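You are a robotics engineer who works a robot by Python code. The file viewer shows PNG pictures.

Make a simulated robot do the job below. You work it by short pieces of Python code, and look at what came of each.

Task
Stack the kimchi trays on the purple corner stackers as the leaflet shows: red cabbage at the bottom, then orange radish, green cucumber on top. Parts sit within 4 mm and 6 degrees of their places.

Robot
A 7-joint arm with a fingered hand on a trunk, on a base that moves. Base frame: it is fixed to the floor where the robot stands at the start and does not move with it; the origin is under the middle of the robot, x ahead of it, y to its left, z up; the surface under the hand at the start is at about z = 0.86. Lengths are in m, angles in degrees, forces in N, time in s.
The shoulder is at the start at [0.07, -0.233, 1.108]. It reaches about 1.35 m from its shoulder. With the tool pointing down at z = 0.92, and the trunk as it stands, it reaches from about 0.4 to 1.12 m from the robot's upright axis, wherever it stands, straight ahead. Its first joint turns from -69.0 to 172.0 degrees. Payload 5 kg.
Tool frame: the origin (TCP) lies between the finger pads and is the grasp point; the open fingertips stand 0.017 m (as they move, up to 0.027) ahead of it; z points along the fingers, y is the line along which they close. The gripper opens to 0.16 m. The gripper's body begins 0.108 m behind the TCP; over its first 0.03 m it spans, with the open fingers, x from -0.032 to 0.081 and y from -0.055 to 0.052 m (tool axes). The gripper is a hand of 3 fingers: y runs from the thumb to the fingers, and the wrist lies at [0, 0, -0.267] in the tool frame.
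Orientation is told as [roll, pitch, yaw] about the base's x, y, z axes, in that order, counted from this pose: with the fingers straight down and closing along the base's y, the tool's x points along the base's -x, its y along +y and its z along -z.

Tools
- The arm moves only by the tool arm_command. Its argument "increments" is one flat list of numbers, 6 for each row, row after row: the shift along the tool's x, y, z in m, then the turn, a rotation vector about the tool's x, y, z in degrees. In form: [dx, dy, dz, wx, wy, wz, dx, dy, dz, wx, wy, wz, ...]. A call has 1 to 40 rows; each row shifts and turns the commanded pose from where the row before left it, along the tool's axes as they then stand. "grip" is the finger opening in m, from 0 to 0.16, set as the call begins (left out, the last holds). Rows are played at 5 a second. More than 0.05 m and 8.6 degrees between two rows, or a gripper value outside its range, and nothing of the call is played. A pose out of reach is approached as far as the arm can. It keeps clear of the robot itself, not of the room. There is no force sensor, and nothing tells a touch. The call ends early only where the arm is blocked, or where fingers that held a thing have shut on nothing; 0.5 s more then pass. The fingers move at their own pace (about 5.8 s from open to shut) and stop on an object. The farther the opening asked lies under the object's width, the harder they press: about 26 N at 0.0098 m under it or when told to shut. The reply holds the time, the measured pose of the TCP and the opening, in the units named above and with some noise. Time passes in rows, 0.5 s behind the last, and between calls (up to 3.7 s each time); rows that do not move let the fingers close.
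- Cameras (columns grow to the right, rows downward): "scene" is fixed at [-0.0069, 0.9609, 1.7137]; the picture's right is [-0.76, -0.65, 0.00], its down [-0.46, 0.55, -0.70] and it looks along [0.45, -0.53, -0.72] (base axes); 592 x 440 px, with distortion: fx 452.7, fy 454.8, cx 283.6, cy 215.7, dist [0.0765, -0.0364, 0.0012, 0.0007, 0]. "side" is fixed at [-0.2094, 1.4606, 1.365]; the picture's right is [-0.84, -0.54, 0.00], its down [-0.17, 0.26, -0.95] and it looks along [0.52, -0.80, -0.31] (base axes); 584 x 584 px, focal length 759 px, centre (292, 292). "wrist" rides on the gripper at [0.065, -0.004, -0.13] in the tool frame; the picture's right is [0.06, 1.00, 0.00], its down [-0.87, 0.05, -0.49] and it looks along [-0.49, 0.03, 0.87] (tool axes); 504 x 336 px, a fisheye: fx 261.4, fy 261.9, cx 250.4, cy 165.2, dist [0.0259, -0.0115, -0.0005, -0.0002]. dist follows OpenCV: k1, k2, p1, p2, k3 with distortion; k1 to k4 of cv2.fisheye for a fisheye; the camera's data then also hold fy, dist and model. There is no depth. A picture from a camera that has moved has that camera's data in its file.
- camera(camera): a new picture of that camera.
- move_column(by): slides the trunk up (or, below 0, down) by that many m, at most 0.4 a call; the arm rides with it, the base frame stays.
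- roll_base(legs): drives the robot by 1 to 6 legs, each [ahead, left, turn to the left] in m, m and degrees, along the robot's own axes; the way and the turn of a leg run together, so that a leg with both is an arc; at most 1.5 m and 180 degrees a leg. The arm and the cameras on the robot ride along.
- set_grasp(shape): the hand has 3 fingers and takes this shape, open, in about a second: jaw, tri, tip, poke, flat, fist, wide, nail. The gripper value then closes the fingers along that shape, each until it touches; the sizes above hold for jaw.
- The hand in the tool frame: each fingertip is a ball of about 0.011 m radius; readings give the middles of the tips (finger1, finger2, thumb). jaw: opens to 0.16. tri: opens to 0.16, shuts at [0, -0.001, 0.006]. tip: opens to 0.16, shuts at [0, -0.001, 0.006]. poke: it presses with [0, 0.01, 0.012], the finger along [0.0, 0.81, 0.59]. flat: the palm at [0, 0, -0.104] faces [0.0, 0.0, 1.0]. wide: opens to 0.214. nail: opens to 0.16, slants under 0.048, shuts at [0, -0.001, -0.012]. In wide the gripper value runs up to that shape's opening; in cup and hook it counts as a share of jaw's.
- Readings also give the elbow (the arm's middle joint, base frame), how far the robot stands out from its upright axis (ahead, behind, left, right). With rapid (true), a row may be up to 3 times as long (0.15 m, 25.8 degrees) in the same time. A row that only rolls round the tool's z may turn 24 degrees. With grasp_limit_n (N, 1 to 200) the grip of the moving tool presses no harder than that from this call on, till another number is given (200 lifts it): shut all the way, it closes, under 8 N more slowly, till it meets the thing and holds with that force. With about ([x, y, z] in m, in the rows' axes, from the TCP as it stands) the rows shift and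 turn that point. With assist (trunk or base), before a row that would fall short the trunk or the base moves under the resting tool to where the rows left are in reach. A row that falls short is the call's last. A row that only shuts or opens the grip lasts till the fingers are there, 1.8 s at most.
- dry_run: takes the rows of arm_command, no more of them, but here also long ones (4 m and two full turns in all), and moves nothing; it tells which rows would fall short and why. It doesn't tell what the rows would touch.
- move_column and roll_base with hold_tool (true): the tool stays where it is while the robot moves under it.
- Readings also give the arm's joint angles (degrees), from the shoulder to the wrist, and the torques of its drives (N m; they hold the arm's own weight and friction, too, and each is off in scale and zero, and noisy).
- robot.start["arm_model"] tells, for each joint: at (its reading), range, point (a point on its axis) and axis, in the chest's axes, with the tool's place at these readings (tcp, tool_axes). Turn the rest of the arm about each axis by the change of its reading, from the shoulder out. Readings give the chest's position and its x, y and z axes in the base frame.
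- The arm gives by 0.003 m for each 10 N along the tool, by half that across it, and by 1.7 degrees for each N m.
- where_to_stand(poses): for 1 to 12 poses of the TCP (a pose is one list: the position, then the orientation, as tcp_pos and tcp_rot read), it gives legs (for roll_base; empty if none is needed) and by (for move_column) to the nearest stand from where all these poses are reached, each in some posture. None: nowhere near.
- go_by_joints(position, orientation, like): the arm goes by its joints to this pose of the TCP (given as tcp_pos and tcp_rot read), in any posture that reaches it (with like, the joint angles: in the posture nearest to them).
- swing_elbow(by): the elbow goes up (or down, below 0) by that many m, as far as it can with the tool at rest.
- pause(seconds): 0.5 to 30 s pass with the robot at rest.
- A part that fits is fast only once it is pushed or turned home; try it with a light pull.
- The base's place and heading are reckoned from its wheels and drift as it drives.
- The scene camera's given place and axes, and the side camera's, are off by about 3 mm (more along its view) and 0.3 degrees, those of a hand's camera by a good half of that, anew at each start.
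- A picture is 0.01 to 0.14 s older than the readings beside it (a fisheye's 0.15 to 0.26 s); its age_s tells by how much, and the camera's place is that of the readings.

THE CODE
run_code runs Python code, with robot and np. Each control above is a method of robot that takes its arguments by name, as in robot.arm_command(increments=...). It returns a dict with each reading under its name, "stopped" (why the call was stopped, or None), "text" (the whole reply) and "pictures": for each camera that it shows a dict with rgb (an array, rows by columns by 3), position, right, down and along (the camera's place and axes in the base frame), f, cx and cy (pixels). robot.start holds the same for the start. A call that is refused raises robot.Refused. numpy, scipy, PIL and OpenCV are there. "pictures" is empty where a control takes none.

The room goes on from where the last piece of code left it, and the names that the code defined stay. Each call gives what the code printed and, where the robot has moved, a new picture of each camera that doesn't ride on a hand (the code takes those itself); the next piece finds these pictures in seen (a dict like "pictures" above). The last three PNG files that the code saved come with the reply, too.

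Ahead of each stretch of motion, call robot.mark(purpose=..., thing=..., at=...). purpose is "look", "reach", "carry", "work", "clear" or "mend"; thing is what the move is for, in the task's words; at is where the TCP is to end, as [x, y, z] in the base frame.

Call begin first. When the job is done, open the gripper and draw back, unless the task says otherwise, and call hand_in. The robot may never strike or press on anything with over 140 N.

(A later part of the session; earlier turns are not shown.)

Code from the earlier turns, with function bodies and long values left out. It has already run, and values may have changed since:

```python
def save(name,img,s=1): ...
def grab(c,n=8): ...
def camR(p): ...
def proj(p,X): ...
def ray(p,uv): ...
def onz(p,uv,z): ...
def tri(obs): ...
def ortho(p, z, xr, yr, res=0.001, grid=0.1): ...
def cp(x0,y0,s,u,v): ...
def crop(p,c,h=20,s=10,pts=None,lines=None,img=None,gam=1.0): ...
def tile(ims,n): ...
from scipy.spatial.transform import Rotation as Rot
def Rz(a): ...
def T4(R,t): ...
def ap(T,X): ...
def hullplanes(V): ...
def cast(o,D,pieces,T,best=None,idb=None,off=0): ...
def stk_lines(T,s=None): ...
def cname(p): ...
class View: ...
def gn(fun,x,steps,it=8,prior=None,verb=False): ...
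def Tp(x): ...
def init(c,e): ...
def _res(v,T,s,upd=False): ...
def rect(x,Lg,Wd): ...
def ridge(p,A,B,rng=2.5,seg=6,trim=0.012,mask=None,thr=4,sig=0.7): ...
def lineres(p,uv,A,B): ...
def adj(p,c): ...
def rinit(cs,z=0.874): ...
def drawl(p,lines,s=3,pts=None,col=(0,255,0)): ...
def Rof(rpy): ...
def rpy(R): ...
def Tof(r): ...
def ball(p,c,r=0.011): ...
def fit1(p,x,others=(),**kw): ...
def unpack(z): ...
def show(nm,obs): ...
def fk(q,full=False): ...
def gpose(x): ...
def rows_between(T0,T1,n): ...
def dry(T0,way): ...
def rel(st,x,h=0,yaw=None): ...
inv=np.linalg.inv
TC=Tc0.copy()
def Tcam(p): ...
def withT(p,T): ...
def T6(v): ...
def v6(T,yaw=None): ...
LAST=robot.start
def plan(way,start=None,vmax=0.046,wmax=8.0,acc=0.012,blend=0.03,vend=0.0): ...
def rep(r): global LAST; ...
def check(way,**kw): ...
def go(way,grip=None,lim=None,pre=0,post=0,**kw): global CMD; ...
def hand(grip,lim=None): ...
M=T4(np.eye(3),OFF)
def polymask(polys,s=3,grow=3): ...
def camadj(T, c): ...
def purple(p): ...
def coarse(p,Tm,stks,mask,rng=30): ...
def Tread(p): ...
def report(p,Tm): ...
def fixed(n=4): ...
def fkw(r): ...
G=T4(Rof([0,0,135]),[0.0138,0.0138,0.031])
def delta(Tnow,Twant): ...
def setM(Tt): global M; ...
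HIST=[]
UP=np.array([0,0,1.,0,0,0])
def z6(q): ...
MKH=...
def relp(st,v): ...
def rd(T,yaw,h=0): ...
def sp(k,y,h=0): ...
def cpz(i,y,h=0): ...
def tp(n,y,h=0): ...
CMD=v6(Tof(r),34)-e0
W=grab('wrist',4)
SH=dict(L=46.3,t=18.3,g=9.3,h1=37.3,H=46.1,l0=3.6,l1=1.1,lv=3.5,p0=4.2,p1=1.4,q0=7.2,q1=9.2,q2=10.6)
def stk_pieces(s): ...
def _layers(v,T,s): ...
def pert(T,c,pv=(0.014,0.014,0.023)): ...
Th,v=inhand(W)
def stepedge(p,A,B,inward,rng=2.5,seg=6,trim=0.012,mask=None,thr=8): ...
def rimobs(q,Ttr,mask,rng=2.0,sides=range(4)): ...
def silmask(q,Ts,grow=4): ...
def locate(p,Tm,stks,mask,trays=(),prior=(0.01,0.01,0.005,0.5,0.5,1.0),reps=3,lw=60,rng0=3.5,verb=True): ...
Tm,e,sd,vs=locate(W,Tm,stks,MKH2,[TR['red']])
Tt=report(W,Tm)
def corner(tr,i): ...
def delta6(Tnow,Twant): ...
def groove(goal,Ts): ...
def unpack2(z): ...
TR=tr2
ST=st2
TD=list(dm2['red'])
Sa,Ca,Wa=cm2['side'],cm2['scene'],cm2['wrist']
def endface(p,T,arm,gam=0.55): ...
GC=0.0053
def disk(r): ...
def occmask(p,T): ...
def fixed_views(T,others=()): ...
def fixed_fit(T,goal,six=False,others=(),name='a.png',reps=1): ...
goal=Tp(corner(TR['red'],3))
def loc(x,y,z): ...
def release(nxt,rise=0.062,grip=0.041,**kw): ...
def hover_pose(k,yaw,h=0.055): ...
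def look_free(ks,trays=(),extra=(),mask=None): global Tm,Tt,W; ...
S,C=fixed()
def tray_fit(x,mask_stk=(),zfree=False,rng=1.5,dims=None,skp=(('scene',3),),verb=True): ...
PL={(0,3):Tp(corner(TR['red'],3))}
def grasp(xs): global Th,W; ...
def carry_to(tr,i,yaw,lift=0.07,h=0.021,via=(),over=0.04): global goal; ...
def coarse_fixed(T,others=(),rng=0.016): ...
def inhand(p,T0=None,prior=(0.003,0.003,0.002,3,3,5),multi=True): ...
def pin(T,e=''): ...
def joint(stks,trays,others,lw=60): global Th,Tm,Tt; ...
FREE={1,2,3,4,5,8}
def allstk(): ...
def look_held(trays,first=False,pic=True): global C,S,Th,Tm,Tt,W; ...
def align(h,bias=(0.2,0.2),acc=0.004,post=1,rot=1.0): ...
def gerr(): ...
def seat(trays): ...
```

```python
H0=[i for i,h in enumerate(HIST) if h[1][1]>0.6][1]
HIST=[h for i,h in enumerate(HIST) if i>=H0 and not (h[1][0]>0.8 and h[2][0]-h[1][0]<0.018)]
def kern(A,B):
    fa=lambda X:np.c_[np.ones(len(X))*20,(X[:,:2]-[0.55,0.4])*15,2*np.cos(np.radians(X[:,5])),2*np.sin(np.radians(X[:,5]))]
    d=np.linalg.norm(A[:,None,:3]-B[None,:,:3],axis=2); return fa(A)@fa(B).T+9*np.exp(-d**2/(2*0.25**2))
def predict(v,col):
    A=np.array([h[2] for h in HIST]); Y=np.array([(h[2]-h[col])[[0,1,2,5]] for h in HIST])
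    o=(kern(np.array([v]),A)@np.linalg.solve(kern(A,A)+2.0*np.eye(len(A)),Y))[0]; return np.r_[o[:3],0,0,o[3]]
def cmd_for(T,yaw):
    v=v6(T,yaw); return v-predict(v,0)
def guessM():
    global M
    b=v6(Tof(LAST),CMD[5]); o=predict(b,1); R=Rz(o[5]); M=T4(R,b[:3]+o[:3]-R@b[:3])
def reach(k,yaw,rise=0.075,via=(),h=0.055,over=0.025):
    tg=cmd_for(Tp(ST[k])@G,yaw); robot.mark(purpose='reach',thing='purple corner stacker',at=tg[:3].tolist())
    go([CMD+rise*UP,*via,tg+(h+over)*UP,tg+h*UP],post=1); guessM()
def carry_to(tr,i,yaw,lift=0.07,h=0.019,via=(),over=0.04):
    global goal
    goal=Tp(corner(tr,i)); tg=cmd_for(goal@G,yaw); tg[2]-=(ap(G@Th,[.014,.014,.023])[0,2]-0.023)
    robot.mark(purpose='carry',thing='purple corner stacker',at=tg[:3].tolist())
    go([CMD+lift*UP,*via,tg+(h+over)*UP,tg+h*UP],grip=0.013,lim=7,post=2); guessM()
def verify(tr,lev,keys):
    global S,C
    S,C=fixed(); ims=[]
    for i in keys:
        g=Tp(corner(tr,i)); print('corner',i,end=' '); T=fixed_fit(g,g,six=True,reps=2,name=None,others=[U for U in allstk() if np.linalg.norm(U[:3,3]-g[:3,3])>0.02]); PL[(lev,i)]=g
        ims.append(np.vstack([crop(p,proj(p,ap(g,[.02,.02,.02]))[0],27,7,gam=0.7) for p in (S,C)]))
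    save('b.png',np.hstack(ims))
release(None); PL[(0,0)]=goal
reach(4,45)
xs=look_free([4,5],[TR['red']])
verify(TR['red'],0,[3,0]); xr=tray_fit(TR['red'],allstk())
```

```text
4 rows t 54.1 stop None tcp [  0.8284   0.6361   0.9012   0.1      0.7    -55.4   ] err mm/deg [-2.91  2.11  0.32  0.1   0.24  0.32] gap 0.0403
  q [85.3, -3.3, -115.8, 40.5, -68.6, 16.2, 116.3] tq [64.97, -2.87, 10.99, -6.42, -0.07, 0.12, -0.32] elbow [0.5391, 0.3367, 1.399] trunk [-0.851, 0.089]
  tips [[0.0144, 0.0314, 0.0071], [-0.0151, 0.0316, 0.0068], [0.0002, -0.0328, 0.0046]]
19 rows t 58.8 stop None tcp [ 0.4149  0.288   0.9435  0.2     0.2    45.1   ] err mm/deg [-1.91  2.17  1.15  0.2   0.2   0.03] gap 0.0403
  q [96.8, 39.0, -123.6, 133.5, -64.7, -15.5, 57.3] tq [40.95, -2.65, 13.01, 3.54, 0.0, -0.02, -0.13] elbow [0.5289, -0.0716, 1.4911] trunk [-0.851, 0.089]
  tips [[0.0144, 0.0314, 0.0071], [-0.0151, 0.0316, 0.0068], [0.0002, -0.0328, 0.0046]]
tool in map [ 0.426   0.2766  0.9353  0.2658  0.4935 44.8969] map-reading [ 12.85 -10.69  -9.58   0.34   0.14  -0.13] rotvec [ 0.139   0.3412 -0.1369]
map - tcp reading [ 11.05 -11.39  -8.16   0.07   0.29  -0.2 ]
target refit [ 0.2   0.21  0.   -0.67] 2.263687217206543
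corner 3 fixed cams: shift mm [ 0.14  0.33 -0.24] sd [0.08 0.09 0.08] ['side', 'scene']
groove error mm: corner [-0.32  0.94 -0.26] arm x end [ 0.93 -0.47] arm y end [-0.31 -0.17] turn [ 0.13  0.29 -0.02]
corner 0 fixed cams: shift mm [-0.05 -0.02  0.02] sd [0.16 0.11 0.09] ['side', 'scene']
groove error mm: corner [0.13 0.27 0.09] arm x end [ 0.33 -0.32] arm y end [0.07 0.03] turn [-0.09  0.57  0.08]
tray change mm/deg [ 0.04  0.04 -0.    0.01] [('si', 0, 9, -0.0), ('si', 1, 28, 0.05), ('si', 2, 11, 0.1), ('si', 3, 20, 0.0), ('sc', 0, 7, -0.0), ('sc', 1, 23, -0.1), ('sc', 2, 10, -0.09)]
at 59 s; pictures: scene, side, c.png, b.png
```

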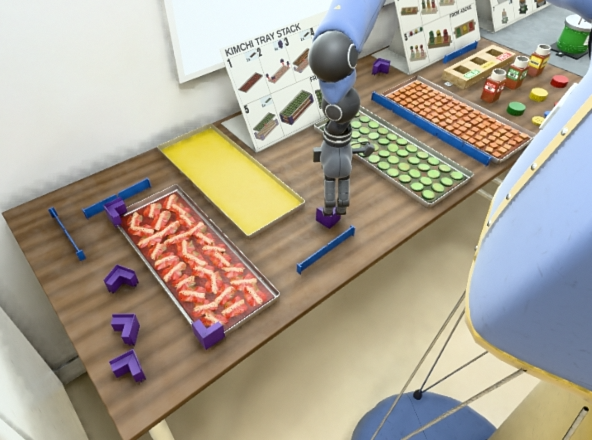

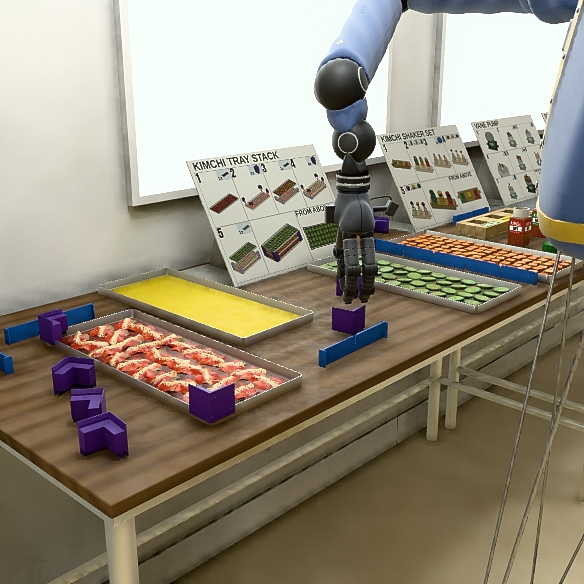

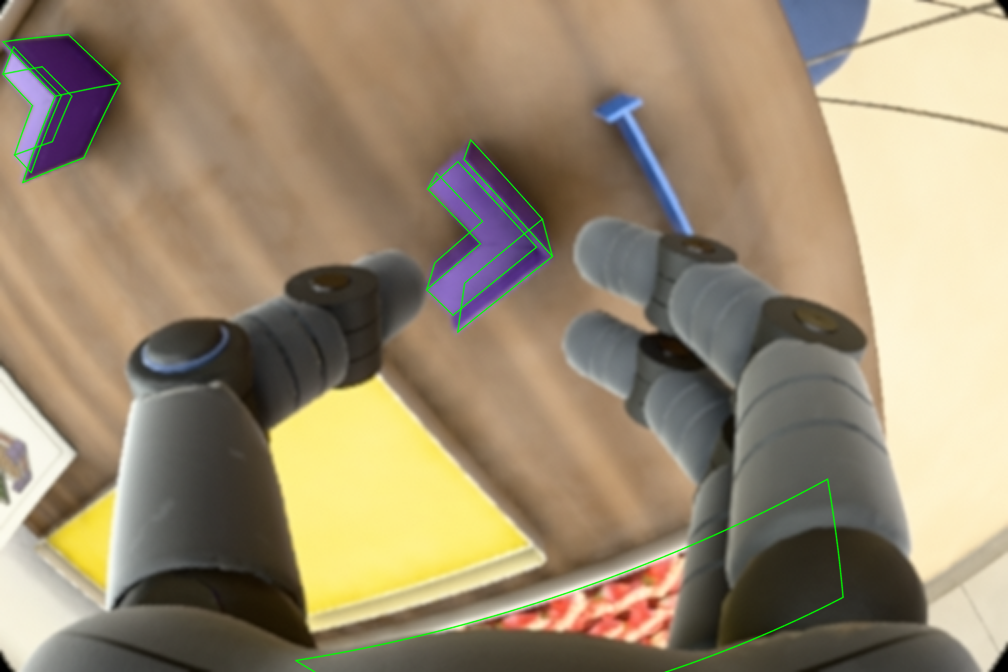

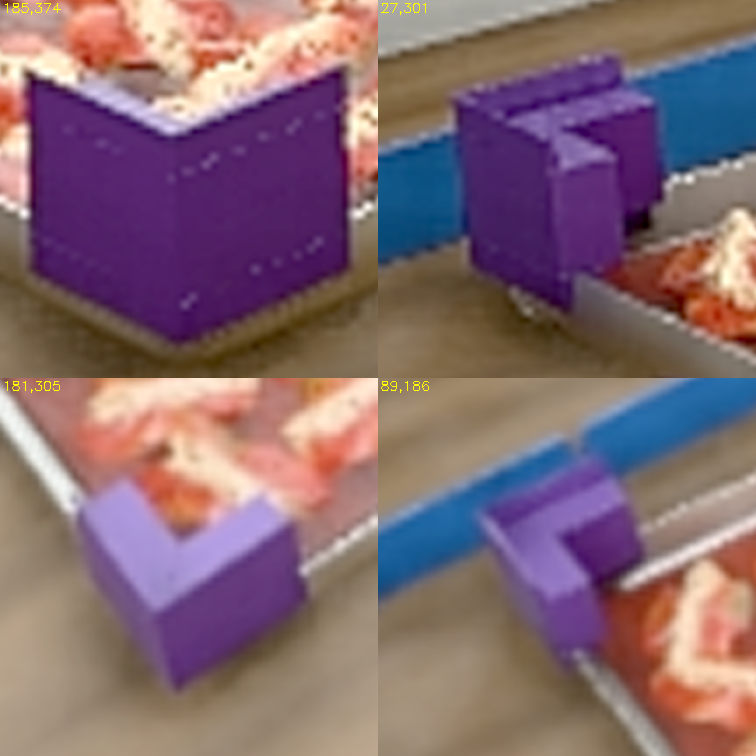

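```python
q=withT(W,Tm)
A_,e=tri([(q,cp(0,0,2,620,108)),(Ca,cp(0,0,3,1060,681)),(Sa,cp(0,0,3,1154,965))]); print(A_,e)
B_,e=tri([(Ca,cp(0,0,3,896,797)),(Sa,cp(0,0,3,967,1049))]); print(B_,e)
def finger_pts(T,gap):
    y=gap/2+0.011; pts=[]
    for s in (1,-1):
        for t in np.linspace(0,1,5): pts.append([0.015*s,y+0.025*t,0.006-0.014*t])
        for x in (0.003,0.010,0.022,0.027): pts.append([x*s,y+0.025,-0.008])
        for t in np.linspace(0,1,5): pts.append([0.015*s,y+0.025+0.026*t,-0.008-0.036*t])
    for t in np.linspace(0,1,5): pts.append([0,-y-0.015*t,0.005-0.022*t])
    for x in (-0.012,0.012): pts.append([x,-y-0.015,-0.017])
    return ap(T,np.array(pts))
seg=np.linspace(A_,B_,200)
for gap in (0.04,0.034,0.03,0.019):
    print(gap,[round(float(np.linalg.norm(finger_pts(T4(np.eye(3),[0,0,dz])@Tp(xs)@G,gap)[:,None]-seg[None],axis=2).min()*1e3-11),1) for dz in (0,0.003,0.005,0.007)])
```

```text
[0.3585 0.267  0.8774] [array([ 0.83, -0.49]), array([-0.14, -0.38]), array([-0.06,  0.4 ])]
[0.3836 0.4509 0.8807] [array([0.12, 0.03]), array([-0.18, -0.03])]
0.04 [-0.2, 2.6, 4.5, 6.4]
0.034 [1.1, 3.6, 5.4, 7.2]
0.03 [2.1, 4.5, 6.2, 7.9]
0.019 [5.4, 7.3, 8.8, 10.3]
at 59 s; pictures: none, as the robot has not moved
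```

```python
def grasp(xs,dz=0,pre=0.034):
    global Th,W
    d=delta(Tt,Tp(xs)@G)+dz*UP; d1=d.copy(); d1[2]=-0.02
    go([CMD+d1,CMD+d],acc=0.008,blend=0.01,grip=pre)
    r=hand(0.015,lim=5)
    W=grab('wrist',4); Th,v=inhand(W); save('a.png',v.show())
    D=G@Th; ok=np.linalg.norm((ap(D,[.014,.014,.023])[0]-[.014,.014,.023])[:2])<0.004 and np.degrees(Rot.from_matrix(D[:3,:3]).magnitude())<6 and purple(W)[~silmask(withT(W,TC),[Th],0)].mean()>0.8
    print('held',ok); return ok
if grasp(xs,0.0045,0.030):
    FREE.discard(4)
    carry_to(TR['red'],2,124,lift=0.06)
    look_held([TR['red']],first=True)
```

```text
5 rows t 60.3 stop None tcp [ 0.4136  0.2872  0.8913  0.1    -0.1    44.6   ] err mm/deg [-2.99  2.79  0.12  0.1  -0.1   0.26] gap 0.0292
  q [91.4, 38.9, -124.7, 130.1, -62.3, -20.4, 54.3] tq [42.57, -0.48, 12.55, 5.38, -0.01, 0.06, -0.2] elbow [0.5299, -0.072, 1.4465] trunk [-0.851, 0.089]
  tips [[0.015, 0.0261, 0.0061], [-0.014, 0.0244, 0.0059], [0.0005, -0.0258, 0.0055]]
t 61.2 stop None tcp [ 0.4143  0.2858  0.892   0.1    -0.1    44.6   ] err mm/deg [-2.29  1.39  0.82  0.1  -0.1   0.26] gap 0.0181
  q [91.4, 39.0, -124.7, 130.2, -62.3, -20.4, 54.2] tq [40.79, -0.88, 13.22, 5.3, -0.2, 0.02, -0.25] elbow [0.5305, -0.0725, 1.4458] trunk [-0.851, 0.089]
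  tips [[0.0156, 0.0188, 0.0059], [-0.0154, 0.0185, 0.0056], [0.0006, -0.02, 0.0047]]
in hand: centre shift mm [-1.25 -0.69 -3.28] turn [-0.08  0.29 -1.32] [2.65 2.64 2.65]
held True
18 rows t 65.1 stop None tcp [  0.3701   0.5441   0.9203   0.1     -0.3    124.6   ] err mm/deg [-1.15  1.78  1.26  0.1  -0.3   0.12] gap 0.0157
  q [93.8, 8.2, -119.2, 119.3, -62.7, -10.4, -4.0] tq [46.72, -0.17, 14.63, 1.67, -0.16, -0.17, -0.33] elbow [0.5702, 0.2268, 1.48] trunk [-0.851, 0.089]
  tips [[0.0153, 0.0176, 0.0064], [-0.0154, 0.0185, 0.0056], [0.0003, -0.0189, 0.0054]]
in hand: centre shift mm [-1.79 -0.53 -3.35] turn [ 1.12  1.8  -0.75] [3.28 3.29 3.29]
coarse shift [ 2.  -3.  -1.5]
fixed cams: shift mm [-0.23  0.22  0.15] sd [0.16 0.16 0.11] ['side', 'scene']
groove error mm: corner [-0.78 -1.26 17.22] arm x end [-1.68 15.74] arm y end [-0.33 18.11] turn [ 1.26  2.08 -0.62]
joint rims [(1, 'e', 18, 0.0), (3, 'r', 16, 0.0)] stackers 2 fixed 2
in hand: centre shift mm [-0.97 -0.58 -2.92] turn [ 1.46 -0.82 -1.31] 
map - tcp reading [11.06 -8.62 -8.88 -0.07  0.03 -0.27]
JOINT groove error mm: corner [-0.99 -0.24 17.51] arm x end [-1.16 17.93] arm y end [-0.08 18.67] turn [ 1.63 -0.61 -1.28]
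at 65 s; pictures: scene, side, a.png, c.png
```

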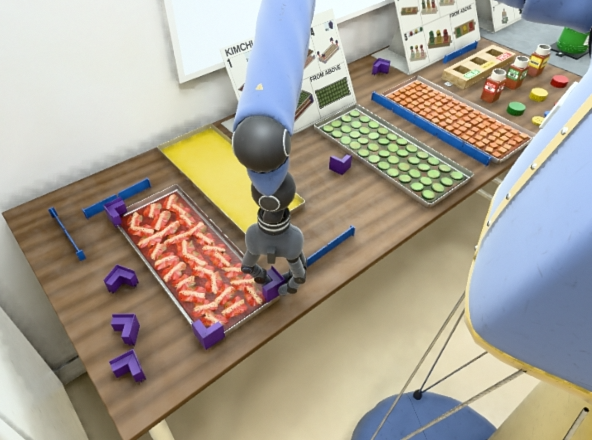

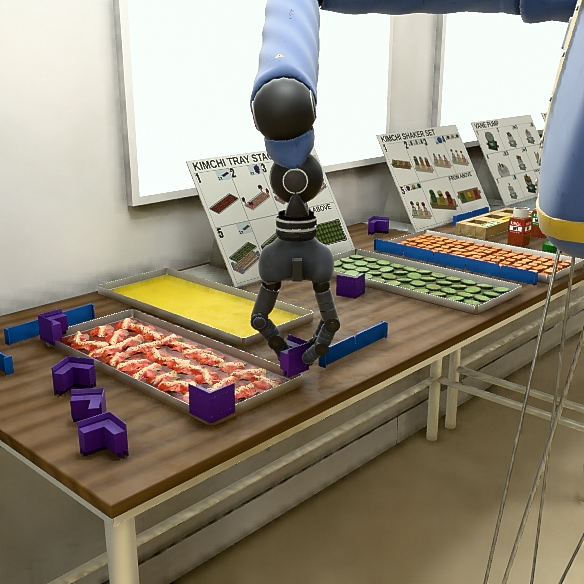

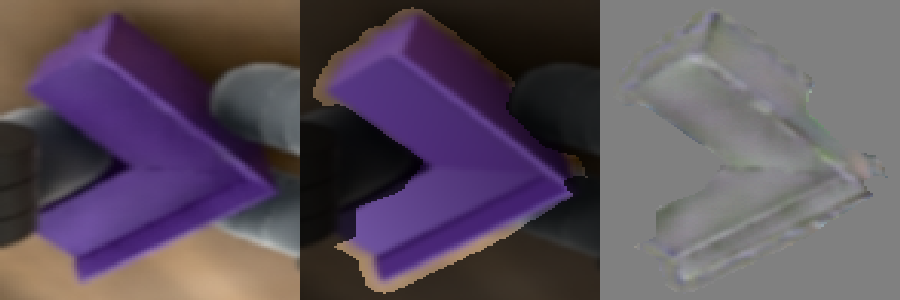

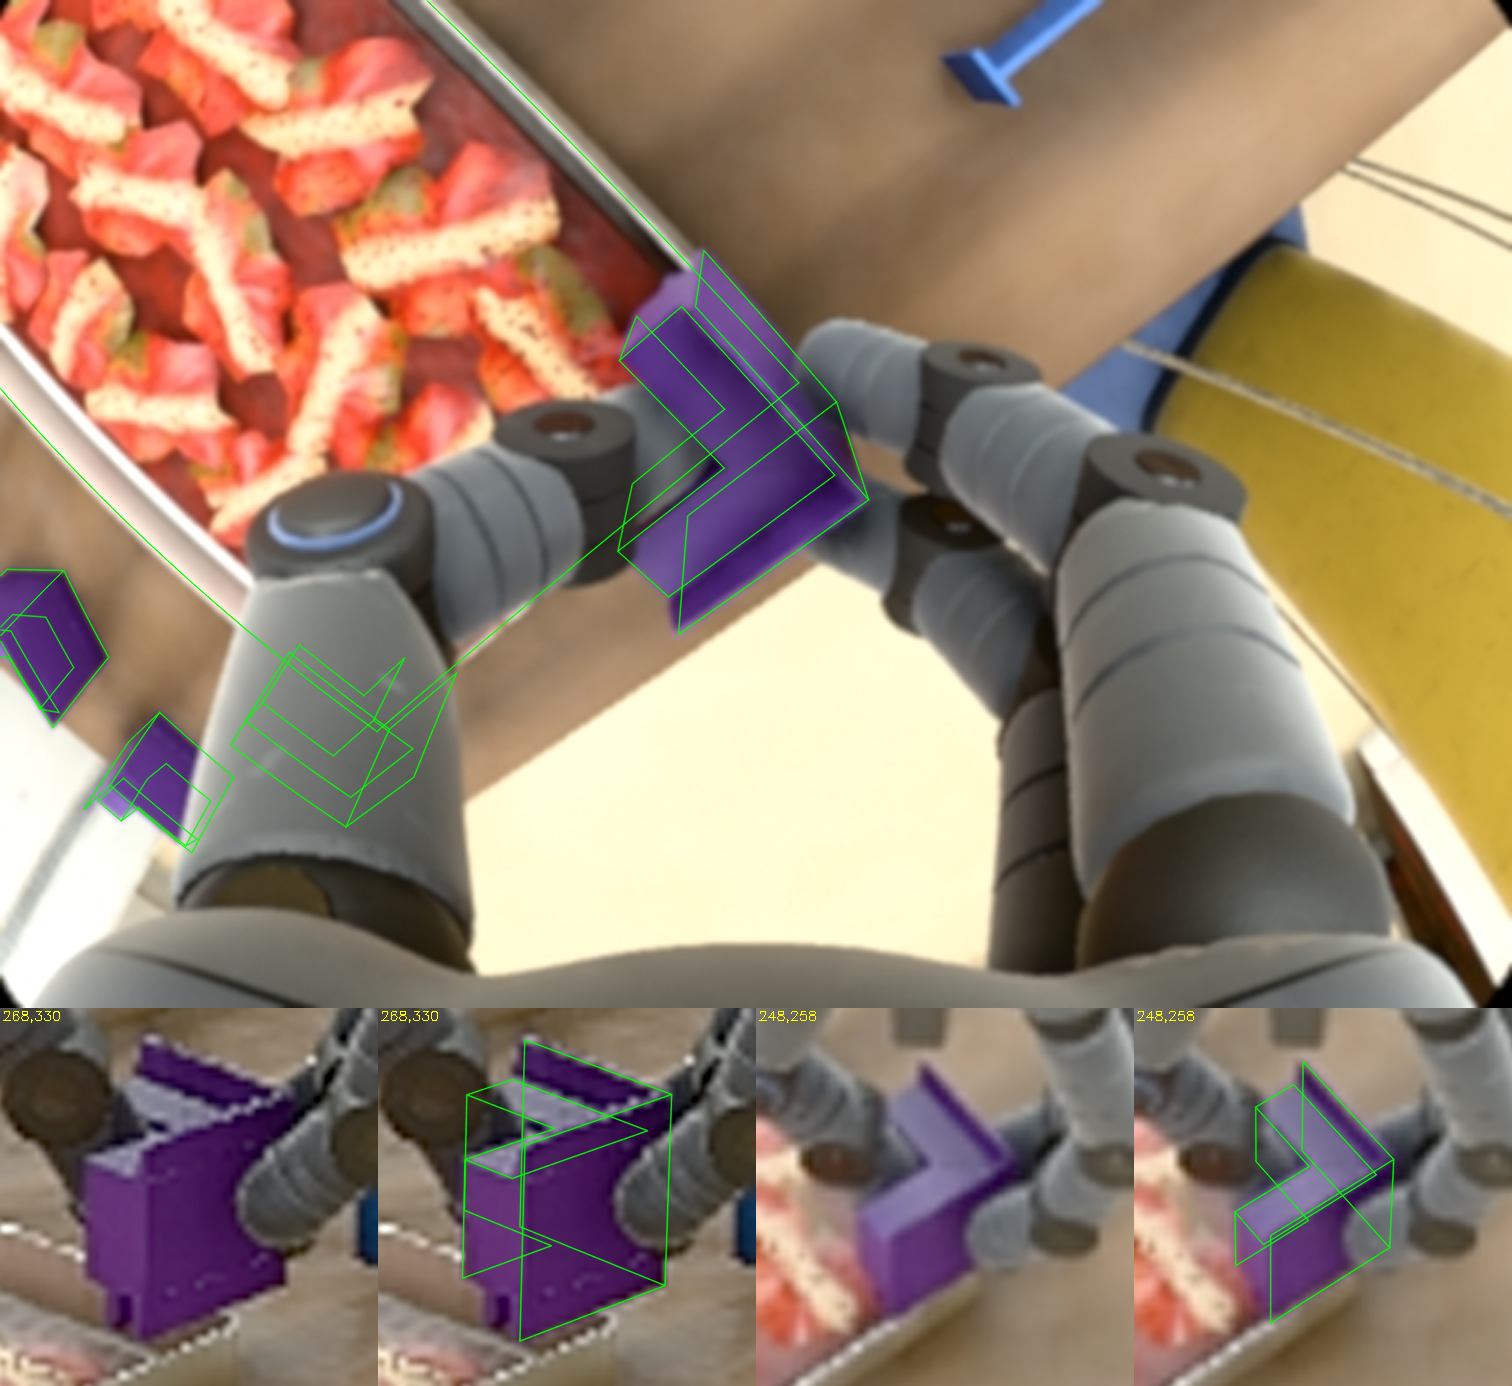

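```python
import io, contextlib
def look_held(trays,first=False,pic=True):
    global W,Th,Tm,Tt,S,C
    W=grab('wrist',4); S,C=fixed(); oth=allstk()
    with contextlib.redirect_stdout(io.StringIO()):
        T1,v=inhand(W,Th,multi=first)
        if np.linalg.norm(ap(T1,[.014,.014,.04])-ap(Th,[.014,.014,.04]))>0.002: Th=T1
        Tm=M@Tof(LAST)@TC
        if first: Tm=T4(np.eye(3),coarse_fixed(Tm@inv(TC)@Th,oth))@Tm
        T0=Tm@inv(TC)@Th; Tf=fixed_fit(T0,goal,others=oth,name=None,reps=2); Tm=T4(np.eye(3),Tf[:3,3]-T0[:3,3])@Tm
        if first: joint(oth,trays,oth)
    joint(oth,trays,oth); setM(Tt); print('JOINT',end=' '); groove(goal,Tt@Th)
    if pic:
        q=withT(W,Tm); a=drawl(q,[rect(x,*TD) for x in trays]+sum([stk_lines(T) for T in oth+[Tt@Th]],[]),3); X=ap(Tt@Th,[.015,.015,.02])
        b=np.hstack([crop(p,proj(p,X)[0],27,7,lines=ls,gam=0.7) for p in (S,C) for ls in (None,stk_lines(Tt@Th))])
        save('c.png',np.vstack([a,b]))
def finish(trays):
    align(11.0); look_held(trays); e,h=gerr()
    if np.abs(e-0.2).max()>1.0:
        align(9.9,acc=0.003); look_held(trays); e,h=gerr()
        if np.abs(e-0.2).max()>1.2: print('not lined up'); return False
    return seat(trays)
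print(finish([TR['red']]))
```

```text
move [ 1.63  1.34 -6.86  1.59  0.7   1.28]
5 rows t 66.3 stop None tcp [  0.3702   0.5446   0.9132   1.5      0.5    125.7   ] err mm/deg [-2.68  0.94  1.02 -0.09 -0.2  -0.07] gap 0.0157
  q [93.4, 7.3, -119.5, 117.6, -63.2, -8.8, -5.7] tq [47.65, -0.08, 15.76, 2.07, -0.22, 0.01, -0.32] elbow [0.5676, 0.2335, 1.4776] trunk [-0.851, 0.089]
  tips [[0.0153, 0.0176, 0.0064], [-0.0154, 0.0185, 0.0056], [0.0003, -0.0189, 0.0054]]
joint rims [(1, 'e', 18, -0.04), (2, 'r', 5, -0.09), (3, 'r', 14, 0.01)] stackers 2 fixed 2
in hand: centre shift mm [-0.88 -0.53 -3.04] turn [ 1.37 -1.01 -1.08] 
map - tcp reading [12.73 -8.53 -9.12 -0.06  0.03 -0.2 ]
JOINT groove error mm: corner [ 0.78 -0.48 10.35] arm x end [-0.4  10.62] arm y end [ 0.7  10.33] turn [-0.03 -0.38  0.11]
5 rows t 67.5 stop None tcp [  0.3705   0.5458   0.9067   1.4      0.5    125.8   ] err mm/deg [-1.97  1.41  1.45 -0.19 -0.2   0.03] gap 0.0169
  q [92.8, 7.2, -119.8, 117.3, -63.0, -9.3, -6.0] tq [47.82, 0.95, 14.61, 2.61, -0.53, 0.32, -0.15] elbow [0.5683, 0.2324, 1.471] trunk [-0.851, 0.089]
  tips [[0.0153, 0.0174, 0.005], [-0.0152, 0.0184, 0.006], [0.0003, -0.0189, 0.0054]]
joint rims [(1, 'e', 18, -0.02), (2, 'r', 5, -0.02), (3, 'r', 15, -0.01)] stackers 2 fixed 2
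in hand: centre shift mm [-0.8  -0.24 -2.7 ] turn [ 1.28 -0.92 -1.22] 
map - tcp reading [11.87 -8.66 -9.01 -0.04  0.05 -0.24]
JOINT groove error mm: corner [0.1  0.77 4.29] arm x end [0.8  4.55] arm y end [0.08 4.25] turn [-0.07 -0.36  0.04]
4 rows t 68.5 stop None tcp [  0.3698   0.5449   0.9021   1.3      0.5    125.9   ] err mm/deg [-2.51  1.04  3.72 -0.29 -0.2   0.13] gap 0.0171
  q [92.4, 7.2, -120.1, 116.9, -62.8, -9.7, -6.3] tq [44.71, 1.39, 12.09, 3.36, -0.72, 0.58, -0.19] elbow [0.5685, 0.2342, 1.4668] trunk [-0.851, 0.089]
  tips [[0.0153, 0.0174, 0.005], [-0.0152, 0.0184, 0.006], [0.0003, -0.0193, 0.0039]]
joint rims [(1, 'e', 18, -0.04), (2, 'r', 6, -0.08), (3, 'r', 14, 0.0)] stackers 2 fixed 2
in hand: centre shift mm [-0.81 -0.3  -1.63] turn [ 1.31 -0.65 -1.22] 
map - tcp reading [12.33 -8.1  -9.95 -0.03  0.07 -0.33]
JOINT groove error mm: corner [-0.13  0.4  -0.15] arm x end [ 0.43 -0.04] arm y end [-0.16 -0.15] turn [ 0.01 -0.16  0.04]
True
at 69 s; pictures: scene, side, c.png
```

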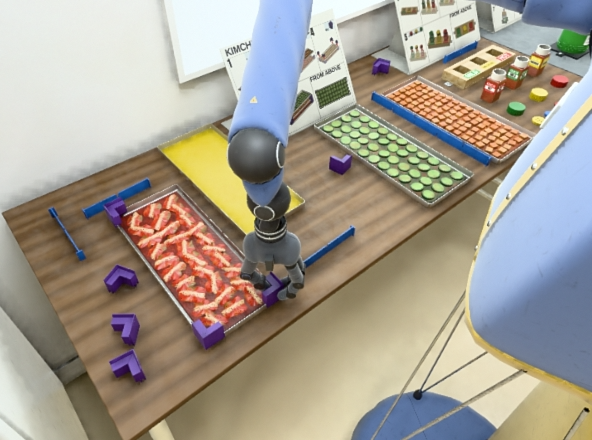

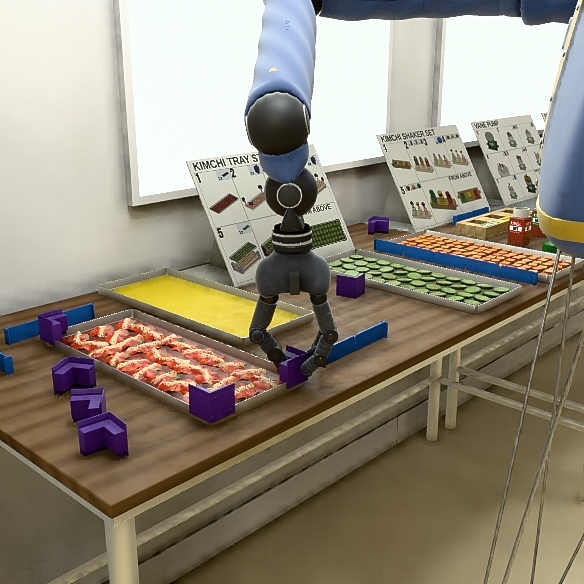

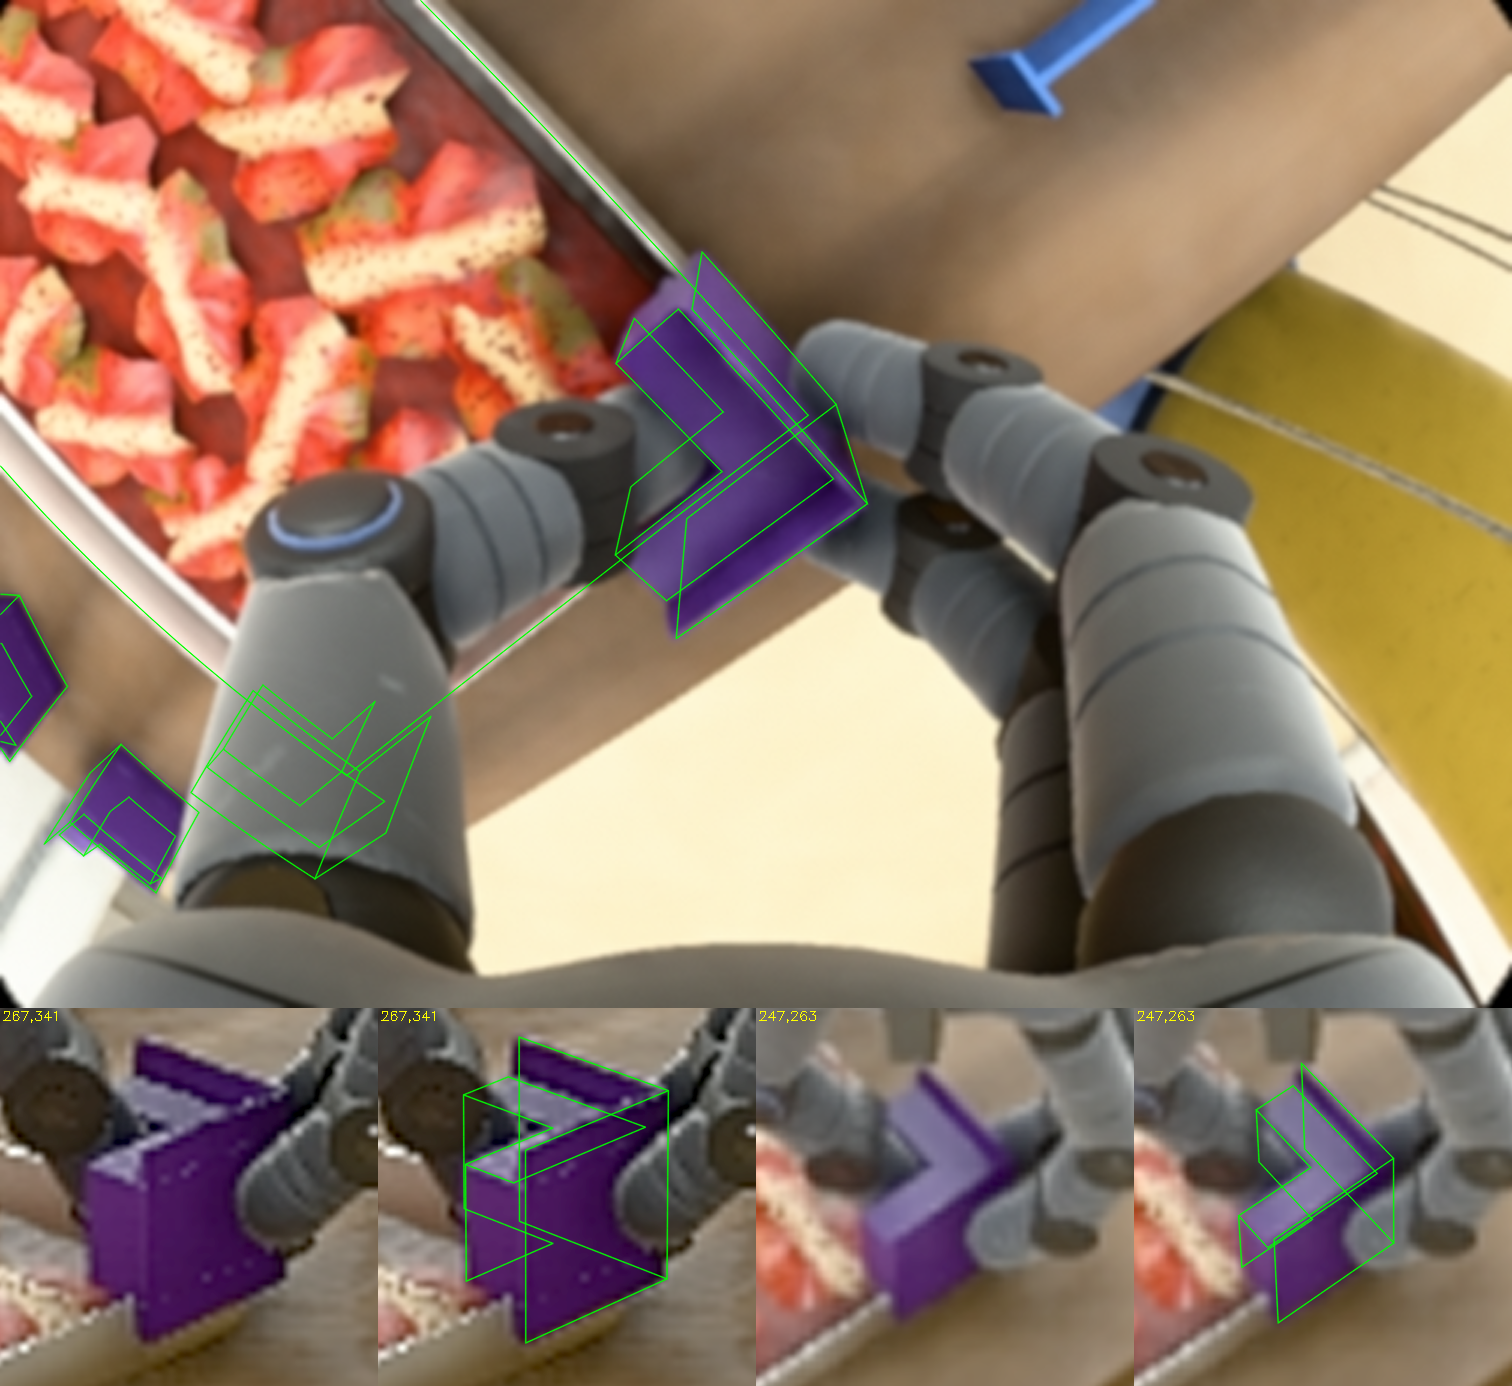

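```python
release(None); PL[(0,2)]=goal
reach(2,175,rise=0.068)
xs=look_free([2,1,3],[TR['red']],extra=list(PL.values()))
```

```text
4 rows t 70.9 stop None tcp [  0.3686   0.5442   0.9013   1.4      0.6    125.8   ] err mm/deg [-3.71  0.34  0.42 -0.19 -0.1   0.03] gap 0.0414
  q [92.4, 7.2, -120.0, 117.0, -62.9, -9.7, -6.2] tq [49.13, 0.45, 15.09, 3.14, -0.12, -0.06, -0.29] elbow [0.5651, 0.2356, 1.4678] trunk [-0.851, 0.089]
  tips [[0.0152, 0.031, 0.006], [-0.0153, 0.0305, 0.0063], [-0.0012, -0.0333, 0.0053]]
13 rows t 74.6 stop None tcp [  0.5441   0.7991   0.9397   0.       0.     175.6   ] err mm/deg [-1.18  0.73 -2.28  0.    0.    0.06] gap 0.0415
  q [95.9, -12.3, -120.6, 74.2, -60.6, 13.6, -74.1] tq [55.19, 2.75, 14.29, -5.14, -0.1, 0.03, -0.31] elbow [0.5018, 0.4169, 1.4942] trunk [-0.851, 0.089]
  tips [[0.0152, 0.031, 0.006], [-0.0153, 0.0305, 0.0063], [-0.0012, -0.0333, 0.0053]]
rims [(1, 'r', 14, -0.18, 0.1), (3, 'e', 19, -0.38, 0.18)] stackers 5
tool in map [  0.56     0.7934   0.9329   0.1192   0.0625 175.3046] map-reading [14.91 -4.47 -8.62  0.16  0.16 -0.27] rotvec [-0.1689 -0.1434 -0.2661]
map - tcp reading [15.93 -5.66 -6.81  0.12  0.06 -0.3 ]
target refit [-0.14 -0.06  0.   -0.09] 2.3560294743908687
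at 75 s; pictures: scene, side, c.png
```

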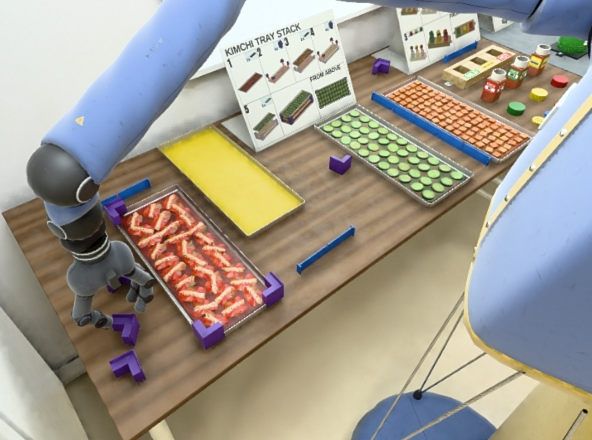

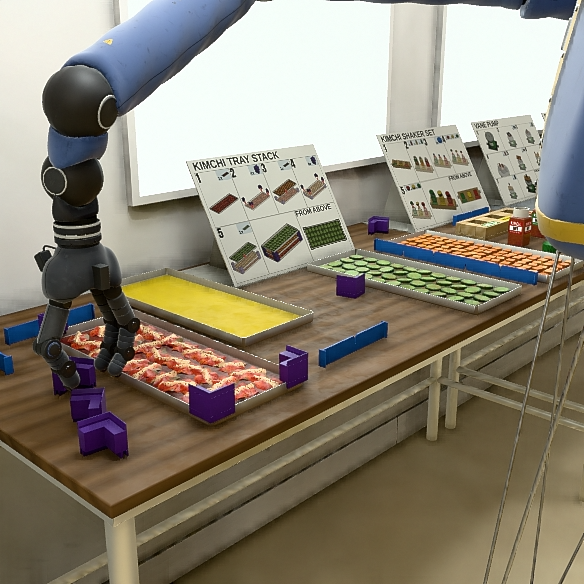

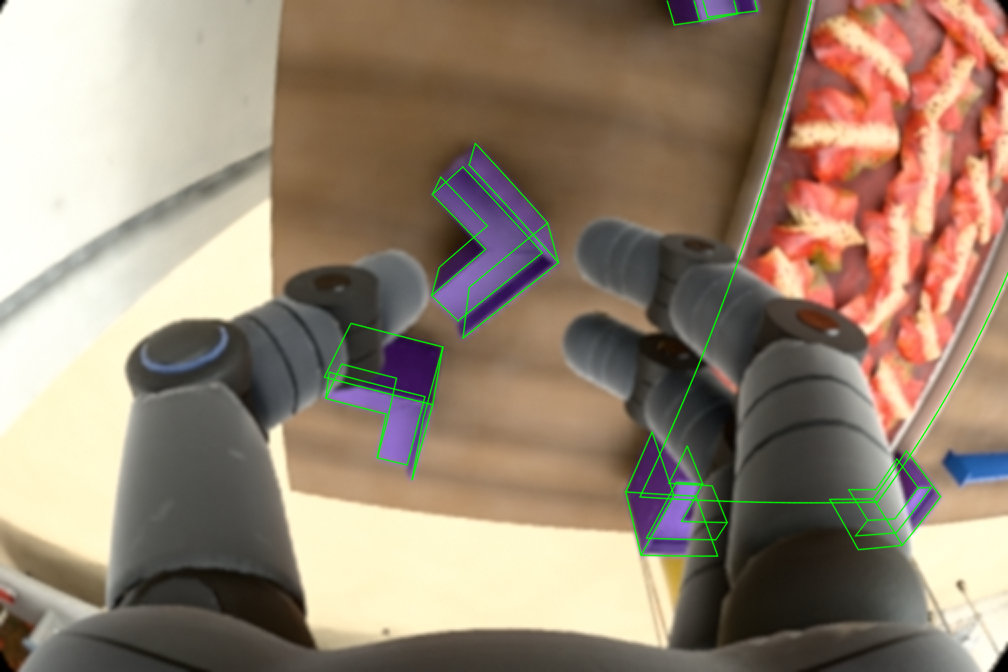

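```python
S,C=fixed(); xr=tray_fit(TR['red'],allstk()); TR['red']=xr
for i in (0,2,3): PL[(0,i)]=Tp(corner(TR['red'],i))
if grasp(xs):
    FREE.discard(2)
    carry_to(TR['red'],1,214,lift=0.07)
    look_held([TR['red']],first=True)
```

```text
tray change mm/deg [ 0.06  0.05 -0.    0.01] [('si', 0, 6, 0.0), ('si', 1, 25, 0.09), ('si', 2, 7, 0.09), ('si', 3, 16, 0.0), ('sc', 0, 7, 0.01), ('sc', 1, 20, -0.1), ('sc', 2, 7, -0.1)]
5 rows t 76.0 stop None tcp [  0.5427   0.7979   0.8883   0.       0.     175.6   ] err mm/deg [-2.04  0.65 -0.47  0.    0.    0.04] gap 0.0345
  q [90.3, -12.2, -119.7, 70.9, -61.8, 9.4, -77.2] tq [55.75, -0.02, 14.6, -3.88, -0.3, -0.07, -0.26] elbow [0.5084, 0.4157, 1.4462] trunk [-0.851, 0.089]
  tips [[0.0145, 0.0267, 0.0055], [-0.0148, 0.0277, 0.0067], [0.0003, -0.0272, 0.0052]]
t 77.1 stop None tcp [  0.5428   0.7978   0.8886   0.       0.     175.6   ] err mm/deg [-1.94  0.55 -0.17  0.    0.    0.04] gap 0.0172
  q [90.3, -12.2, -119.7, 70.9, -61.8, 9.4, -77.2] tq [55.29, -0.05, 15.19, -3.89, -0.08, 0.12, -0.38] elbow [0.5084, 0.4157, 1.4462] trunk [-0.851, 0.089]
  tips [[0.0151, 0.0186, 0.0064], [-0.0151, 0.0186, 0.006], [-0.0002, -0.0206, 0.0038]]
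in hand: centre shift mm [-3.56  0.88 -2.78] turn [ 1.4  5.4 -1.5] [2.69 2.7  2.69]
held True
17 rows t 81.7 stop None tcp [  0.7988   0.466    0.9228   0.2     -0.1    214.1   ] err mm/deg [-2.75  1.86  0.17  0.2  -0.1  -0.23] gap 0.0151
  q [96.9, 14.0, -128.8, 72.9, -55.9, 16.3, -139.4] tq [62.8, -0.32, 14.87, -5.6, -0.27, 0.14, -0.34] elbow [0.573, 0.166, 1.5038] trunk [-0.851, 0.089]
  tips [[0.0151, 0.0186, 0.0064], [-0.0152, 0.0174, 0.0061], [0.0006, -0.0187, 0.0043]]
joint rims [(0, 'e', 21, 0.01), (2, 'r', 6, 0.26), (3, 'r', 15, -0.09)] stackers 2 fixed 2
in hand: centre shift mm [-3.26  2.3  -5.84] turn [ 4.43 -0.74 -2.86] 
map - tcp reading [ 28.21 -17.75  -7.14  -0.2   -0.12  -0.34]
JOINT groove error mm: corner [-7.09 -4.65 18.48] arm x end [-7.09 18.82] arm y end [-4.68 21.74] turn [ 4.58 -0.61 -3.41]
at 82 s; pictures: scene, side, a.png, c.png
```

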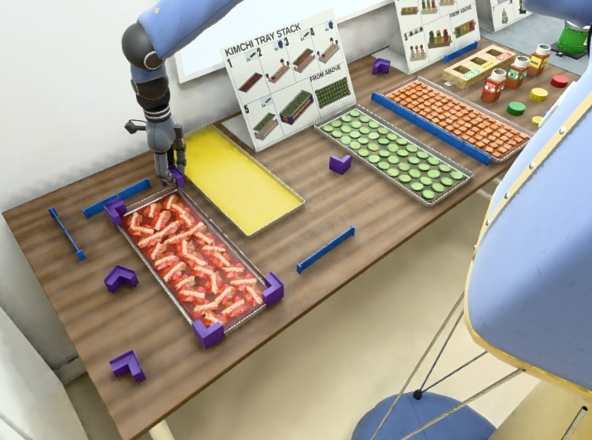

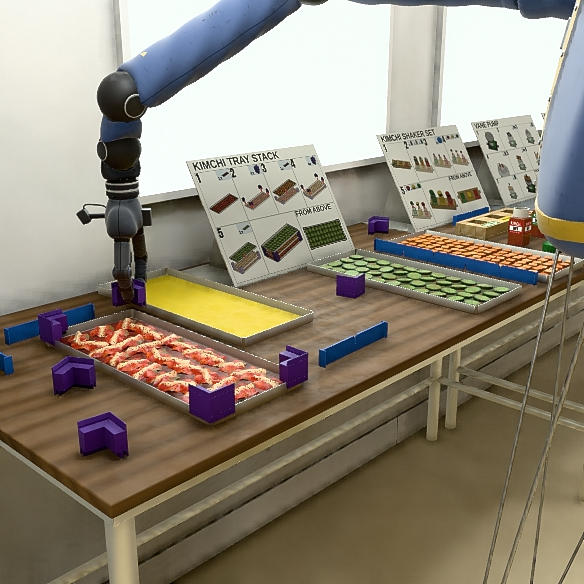

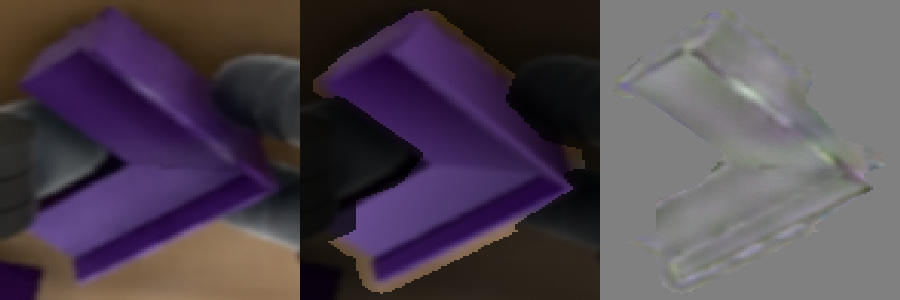

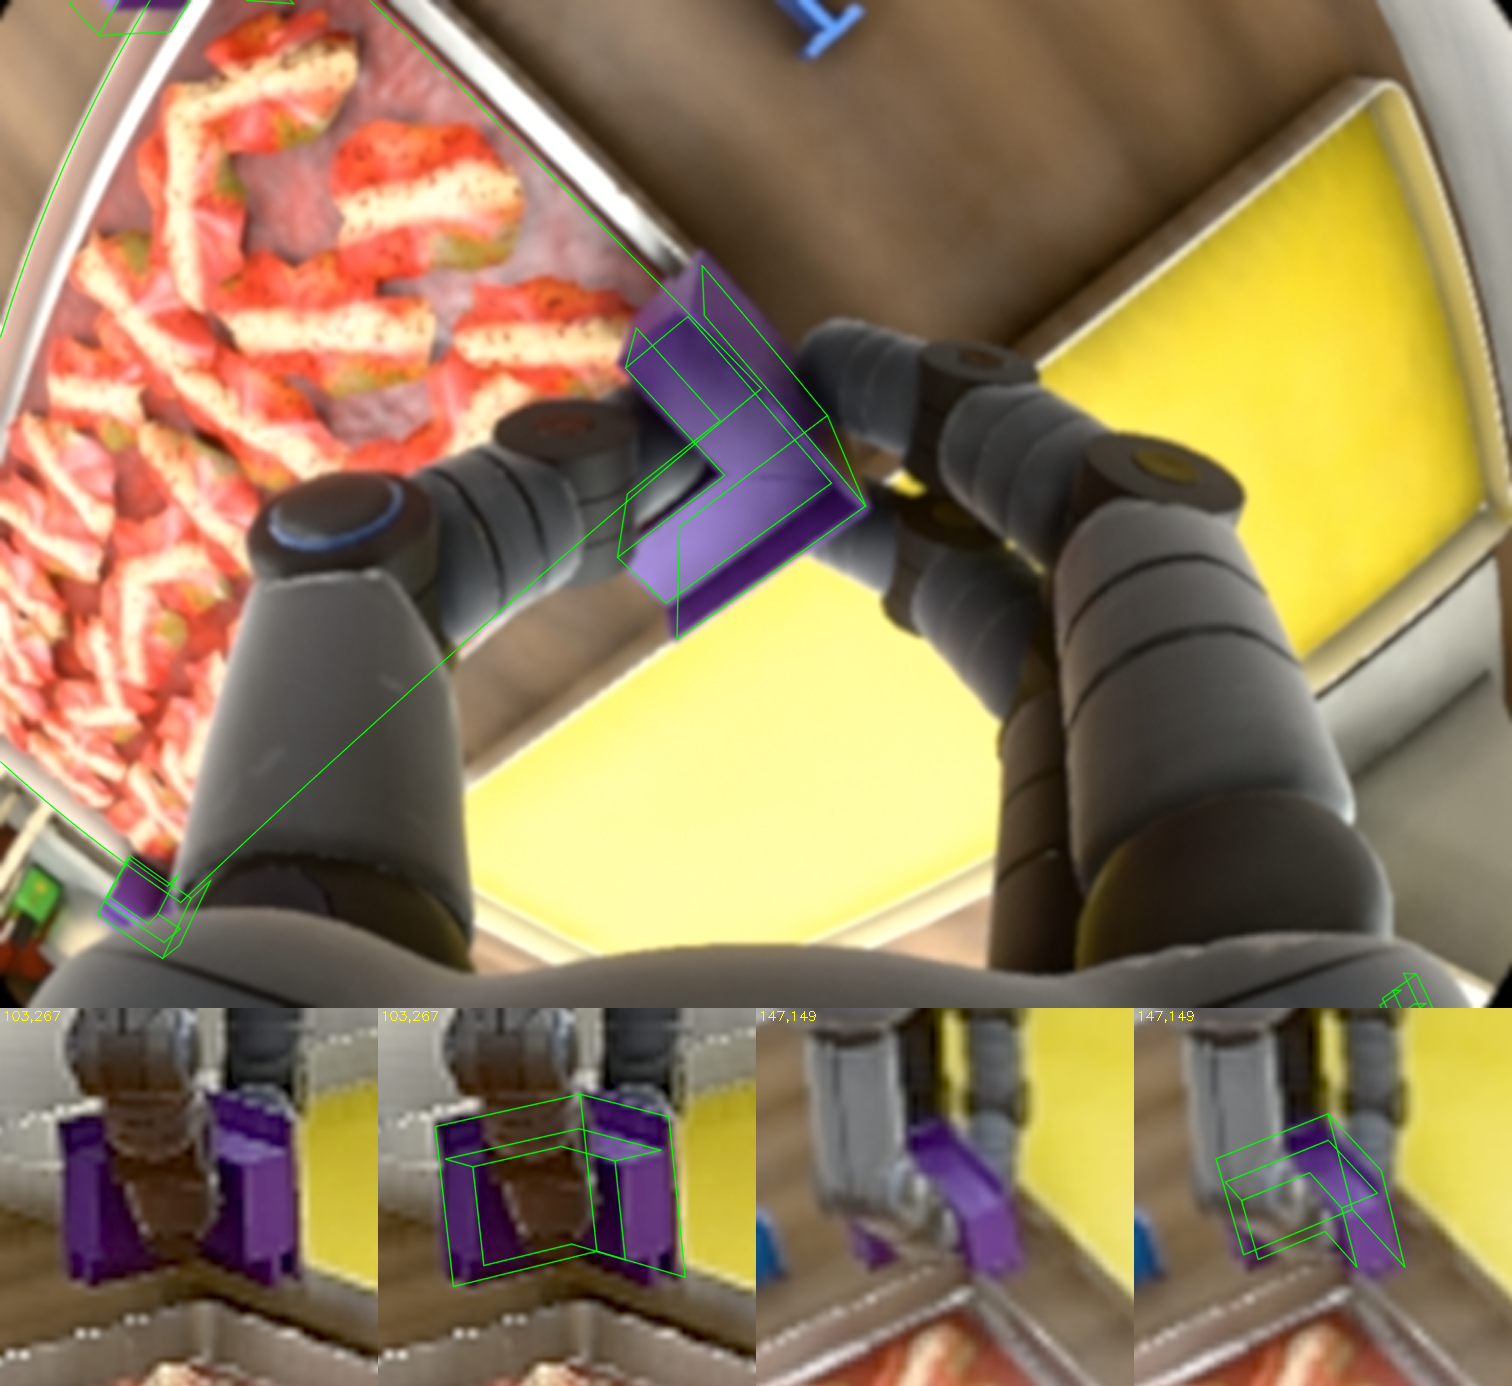

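```python
HIST.pop(); guessM()
TH0=pert(inv(G),np.array([-0.0008,-0.0008,0,0.6,-0.2,-0.4]))
def inhand3(p,T):
    q=withT(p,TC)
    for k in range(2):
        v=View(q,T,ss=2,mar=5,nb=16,mask=MKH); ex=lambda c:np.r_[c[:3],0,0,c[3]]
        c,e,sd=gn(lambda c,u:v.res(pert(T,ex(c)),SH,u),np.zeros(4),[3e-4,3e-4,5e-4,0.5],it=8,prior=[0.001,0.001,0.003,2]); T=pert(T,ex(c))
    v.res(T,SH); pin(T,round(e,2)); return T,v
def look_held(trays,first=False,pic=True):
    global W,Th,Tm,Tt,S,C
    W=grab('wrist',4); S,C=fixed(); oth=allstk()
    T1,v=inhand3(W,TH0 if first else Th)
    if first or np.linalg.norm(ap(T1,[.014,.014,.04])-ap(Th,[.014,.014,.04]))>0.0015: Th=T1
    Tm=M@Tof(LAST)@TC
    if first: Tm=T4(np.eye(3),coarse_fixed(Tm@inv(TC)@Th,oth,rng=0.009))@Tm
    T0=Tm@inv(TC)@Th; Tf=fixed_fit(T0,goal,others=oth,name=None,reps=2); Tm=T4(np.eye(3),Tf[:3,3]-T0[:3,3])@Tm
    if first:
        Tm,e,sd,vs=locate(W,Tm,oth,MKH&silmask(withT(W,TC),[Th]),trays,rng0=5,prior=(0.004,0.004,0.002,0.2,0.2,0.4)); print('wrist only',end=' '); groove(goal,Tm@inv(TC)@Th)
    joint(oth,trays,oth); setM(Tt); print('JOINT',end=' '); groove(goal,Tt@Th)
    if pic:
        q=withT(W,Tm); a=drawl(q,[rect(x,*TD) for x in trays]+sum([stk_lines(T) for T in oth+[Tt@Th]],[]),3); X=ap(Tt@Th,[.015,.015,.02])
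        b=np.hstack([crop(p,proj(p,X)[0],27,7,lines=ls,gam=0.7) for p in (S,C) for ls in (None,stk_lines(Tt@Th))])
        save('c.png',np.vstack([a,b]))
look_held([TR['red']],first=True)
```

```text
in hand: centre shift mm [-0.64 -1.29  1.29] turn [ 0.6  -0.2  -1.04] 3.94
coarse shift [ 3.  -5.5 -2. ]
fixed cams: shift mm [0.53 0.77 0.17] sd [0.11 0.15 0.1 ] ['side', 'scene']
groove error mm: corner [-4.16 -3.36 21.95] arm x end [-4.5  21.93] arm y end [-3.02 22.32] turn [ 0.53  0.01 -1.6 ]
rims [(0, 'e', 18, -0.01, 0.14), (2, 'r', 6, 0.18, 0.04), (3, 'r', 17, -0.0, 0.05)] stackers 1
wrist only groove error mm: corner [-2.02 -1.39 23.61] arm x end [-2.36 23.61] arm y end [-1.04 24.1 ] turn [ 0.7  -0.01 -1.38]
joint rims [(0, 'e', 18, -0.0), (2, 'r', 6, 0.2), (3, 'r', 16, -0.01)] stackers 1 fixed 2
in hand: centre shift mm [-0.91 -1.04  0.75] turn [ 0.63 -0.3  -1.17] 
map - tcp reading [ 19.89 -13.95  -9.87  -0.21  -0.03  -0.16]
JOINT groove error mm: corner [-2.48 -1.04 22.89] arm x end [-2.13 23.03] arm y end [-1.39 23.4 ] turn [ 0.72 -0.21 -1.55]
at 82 s; pictures: c.png
```

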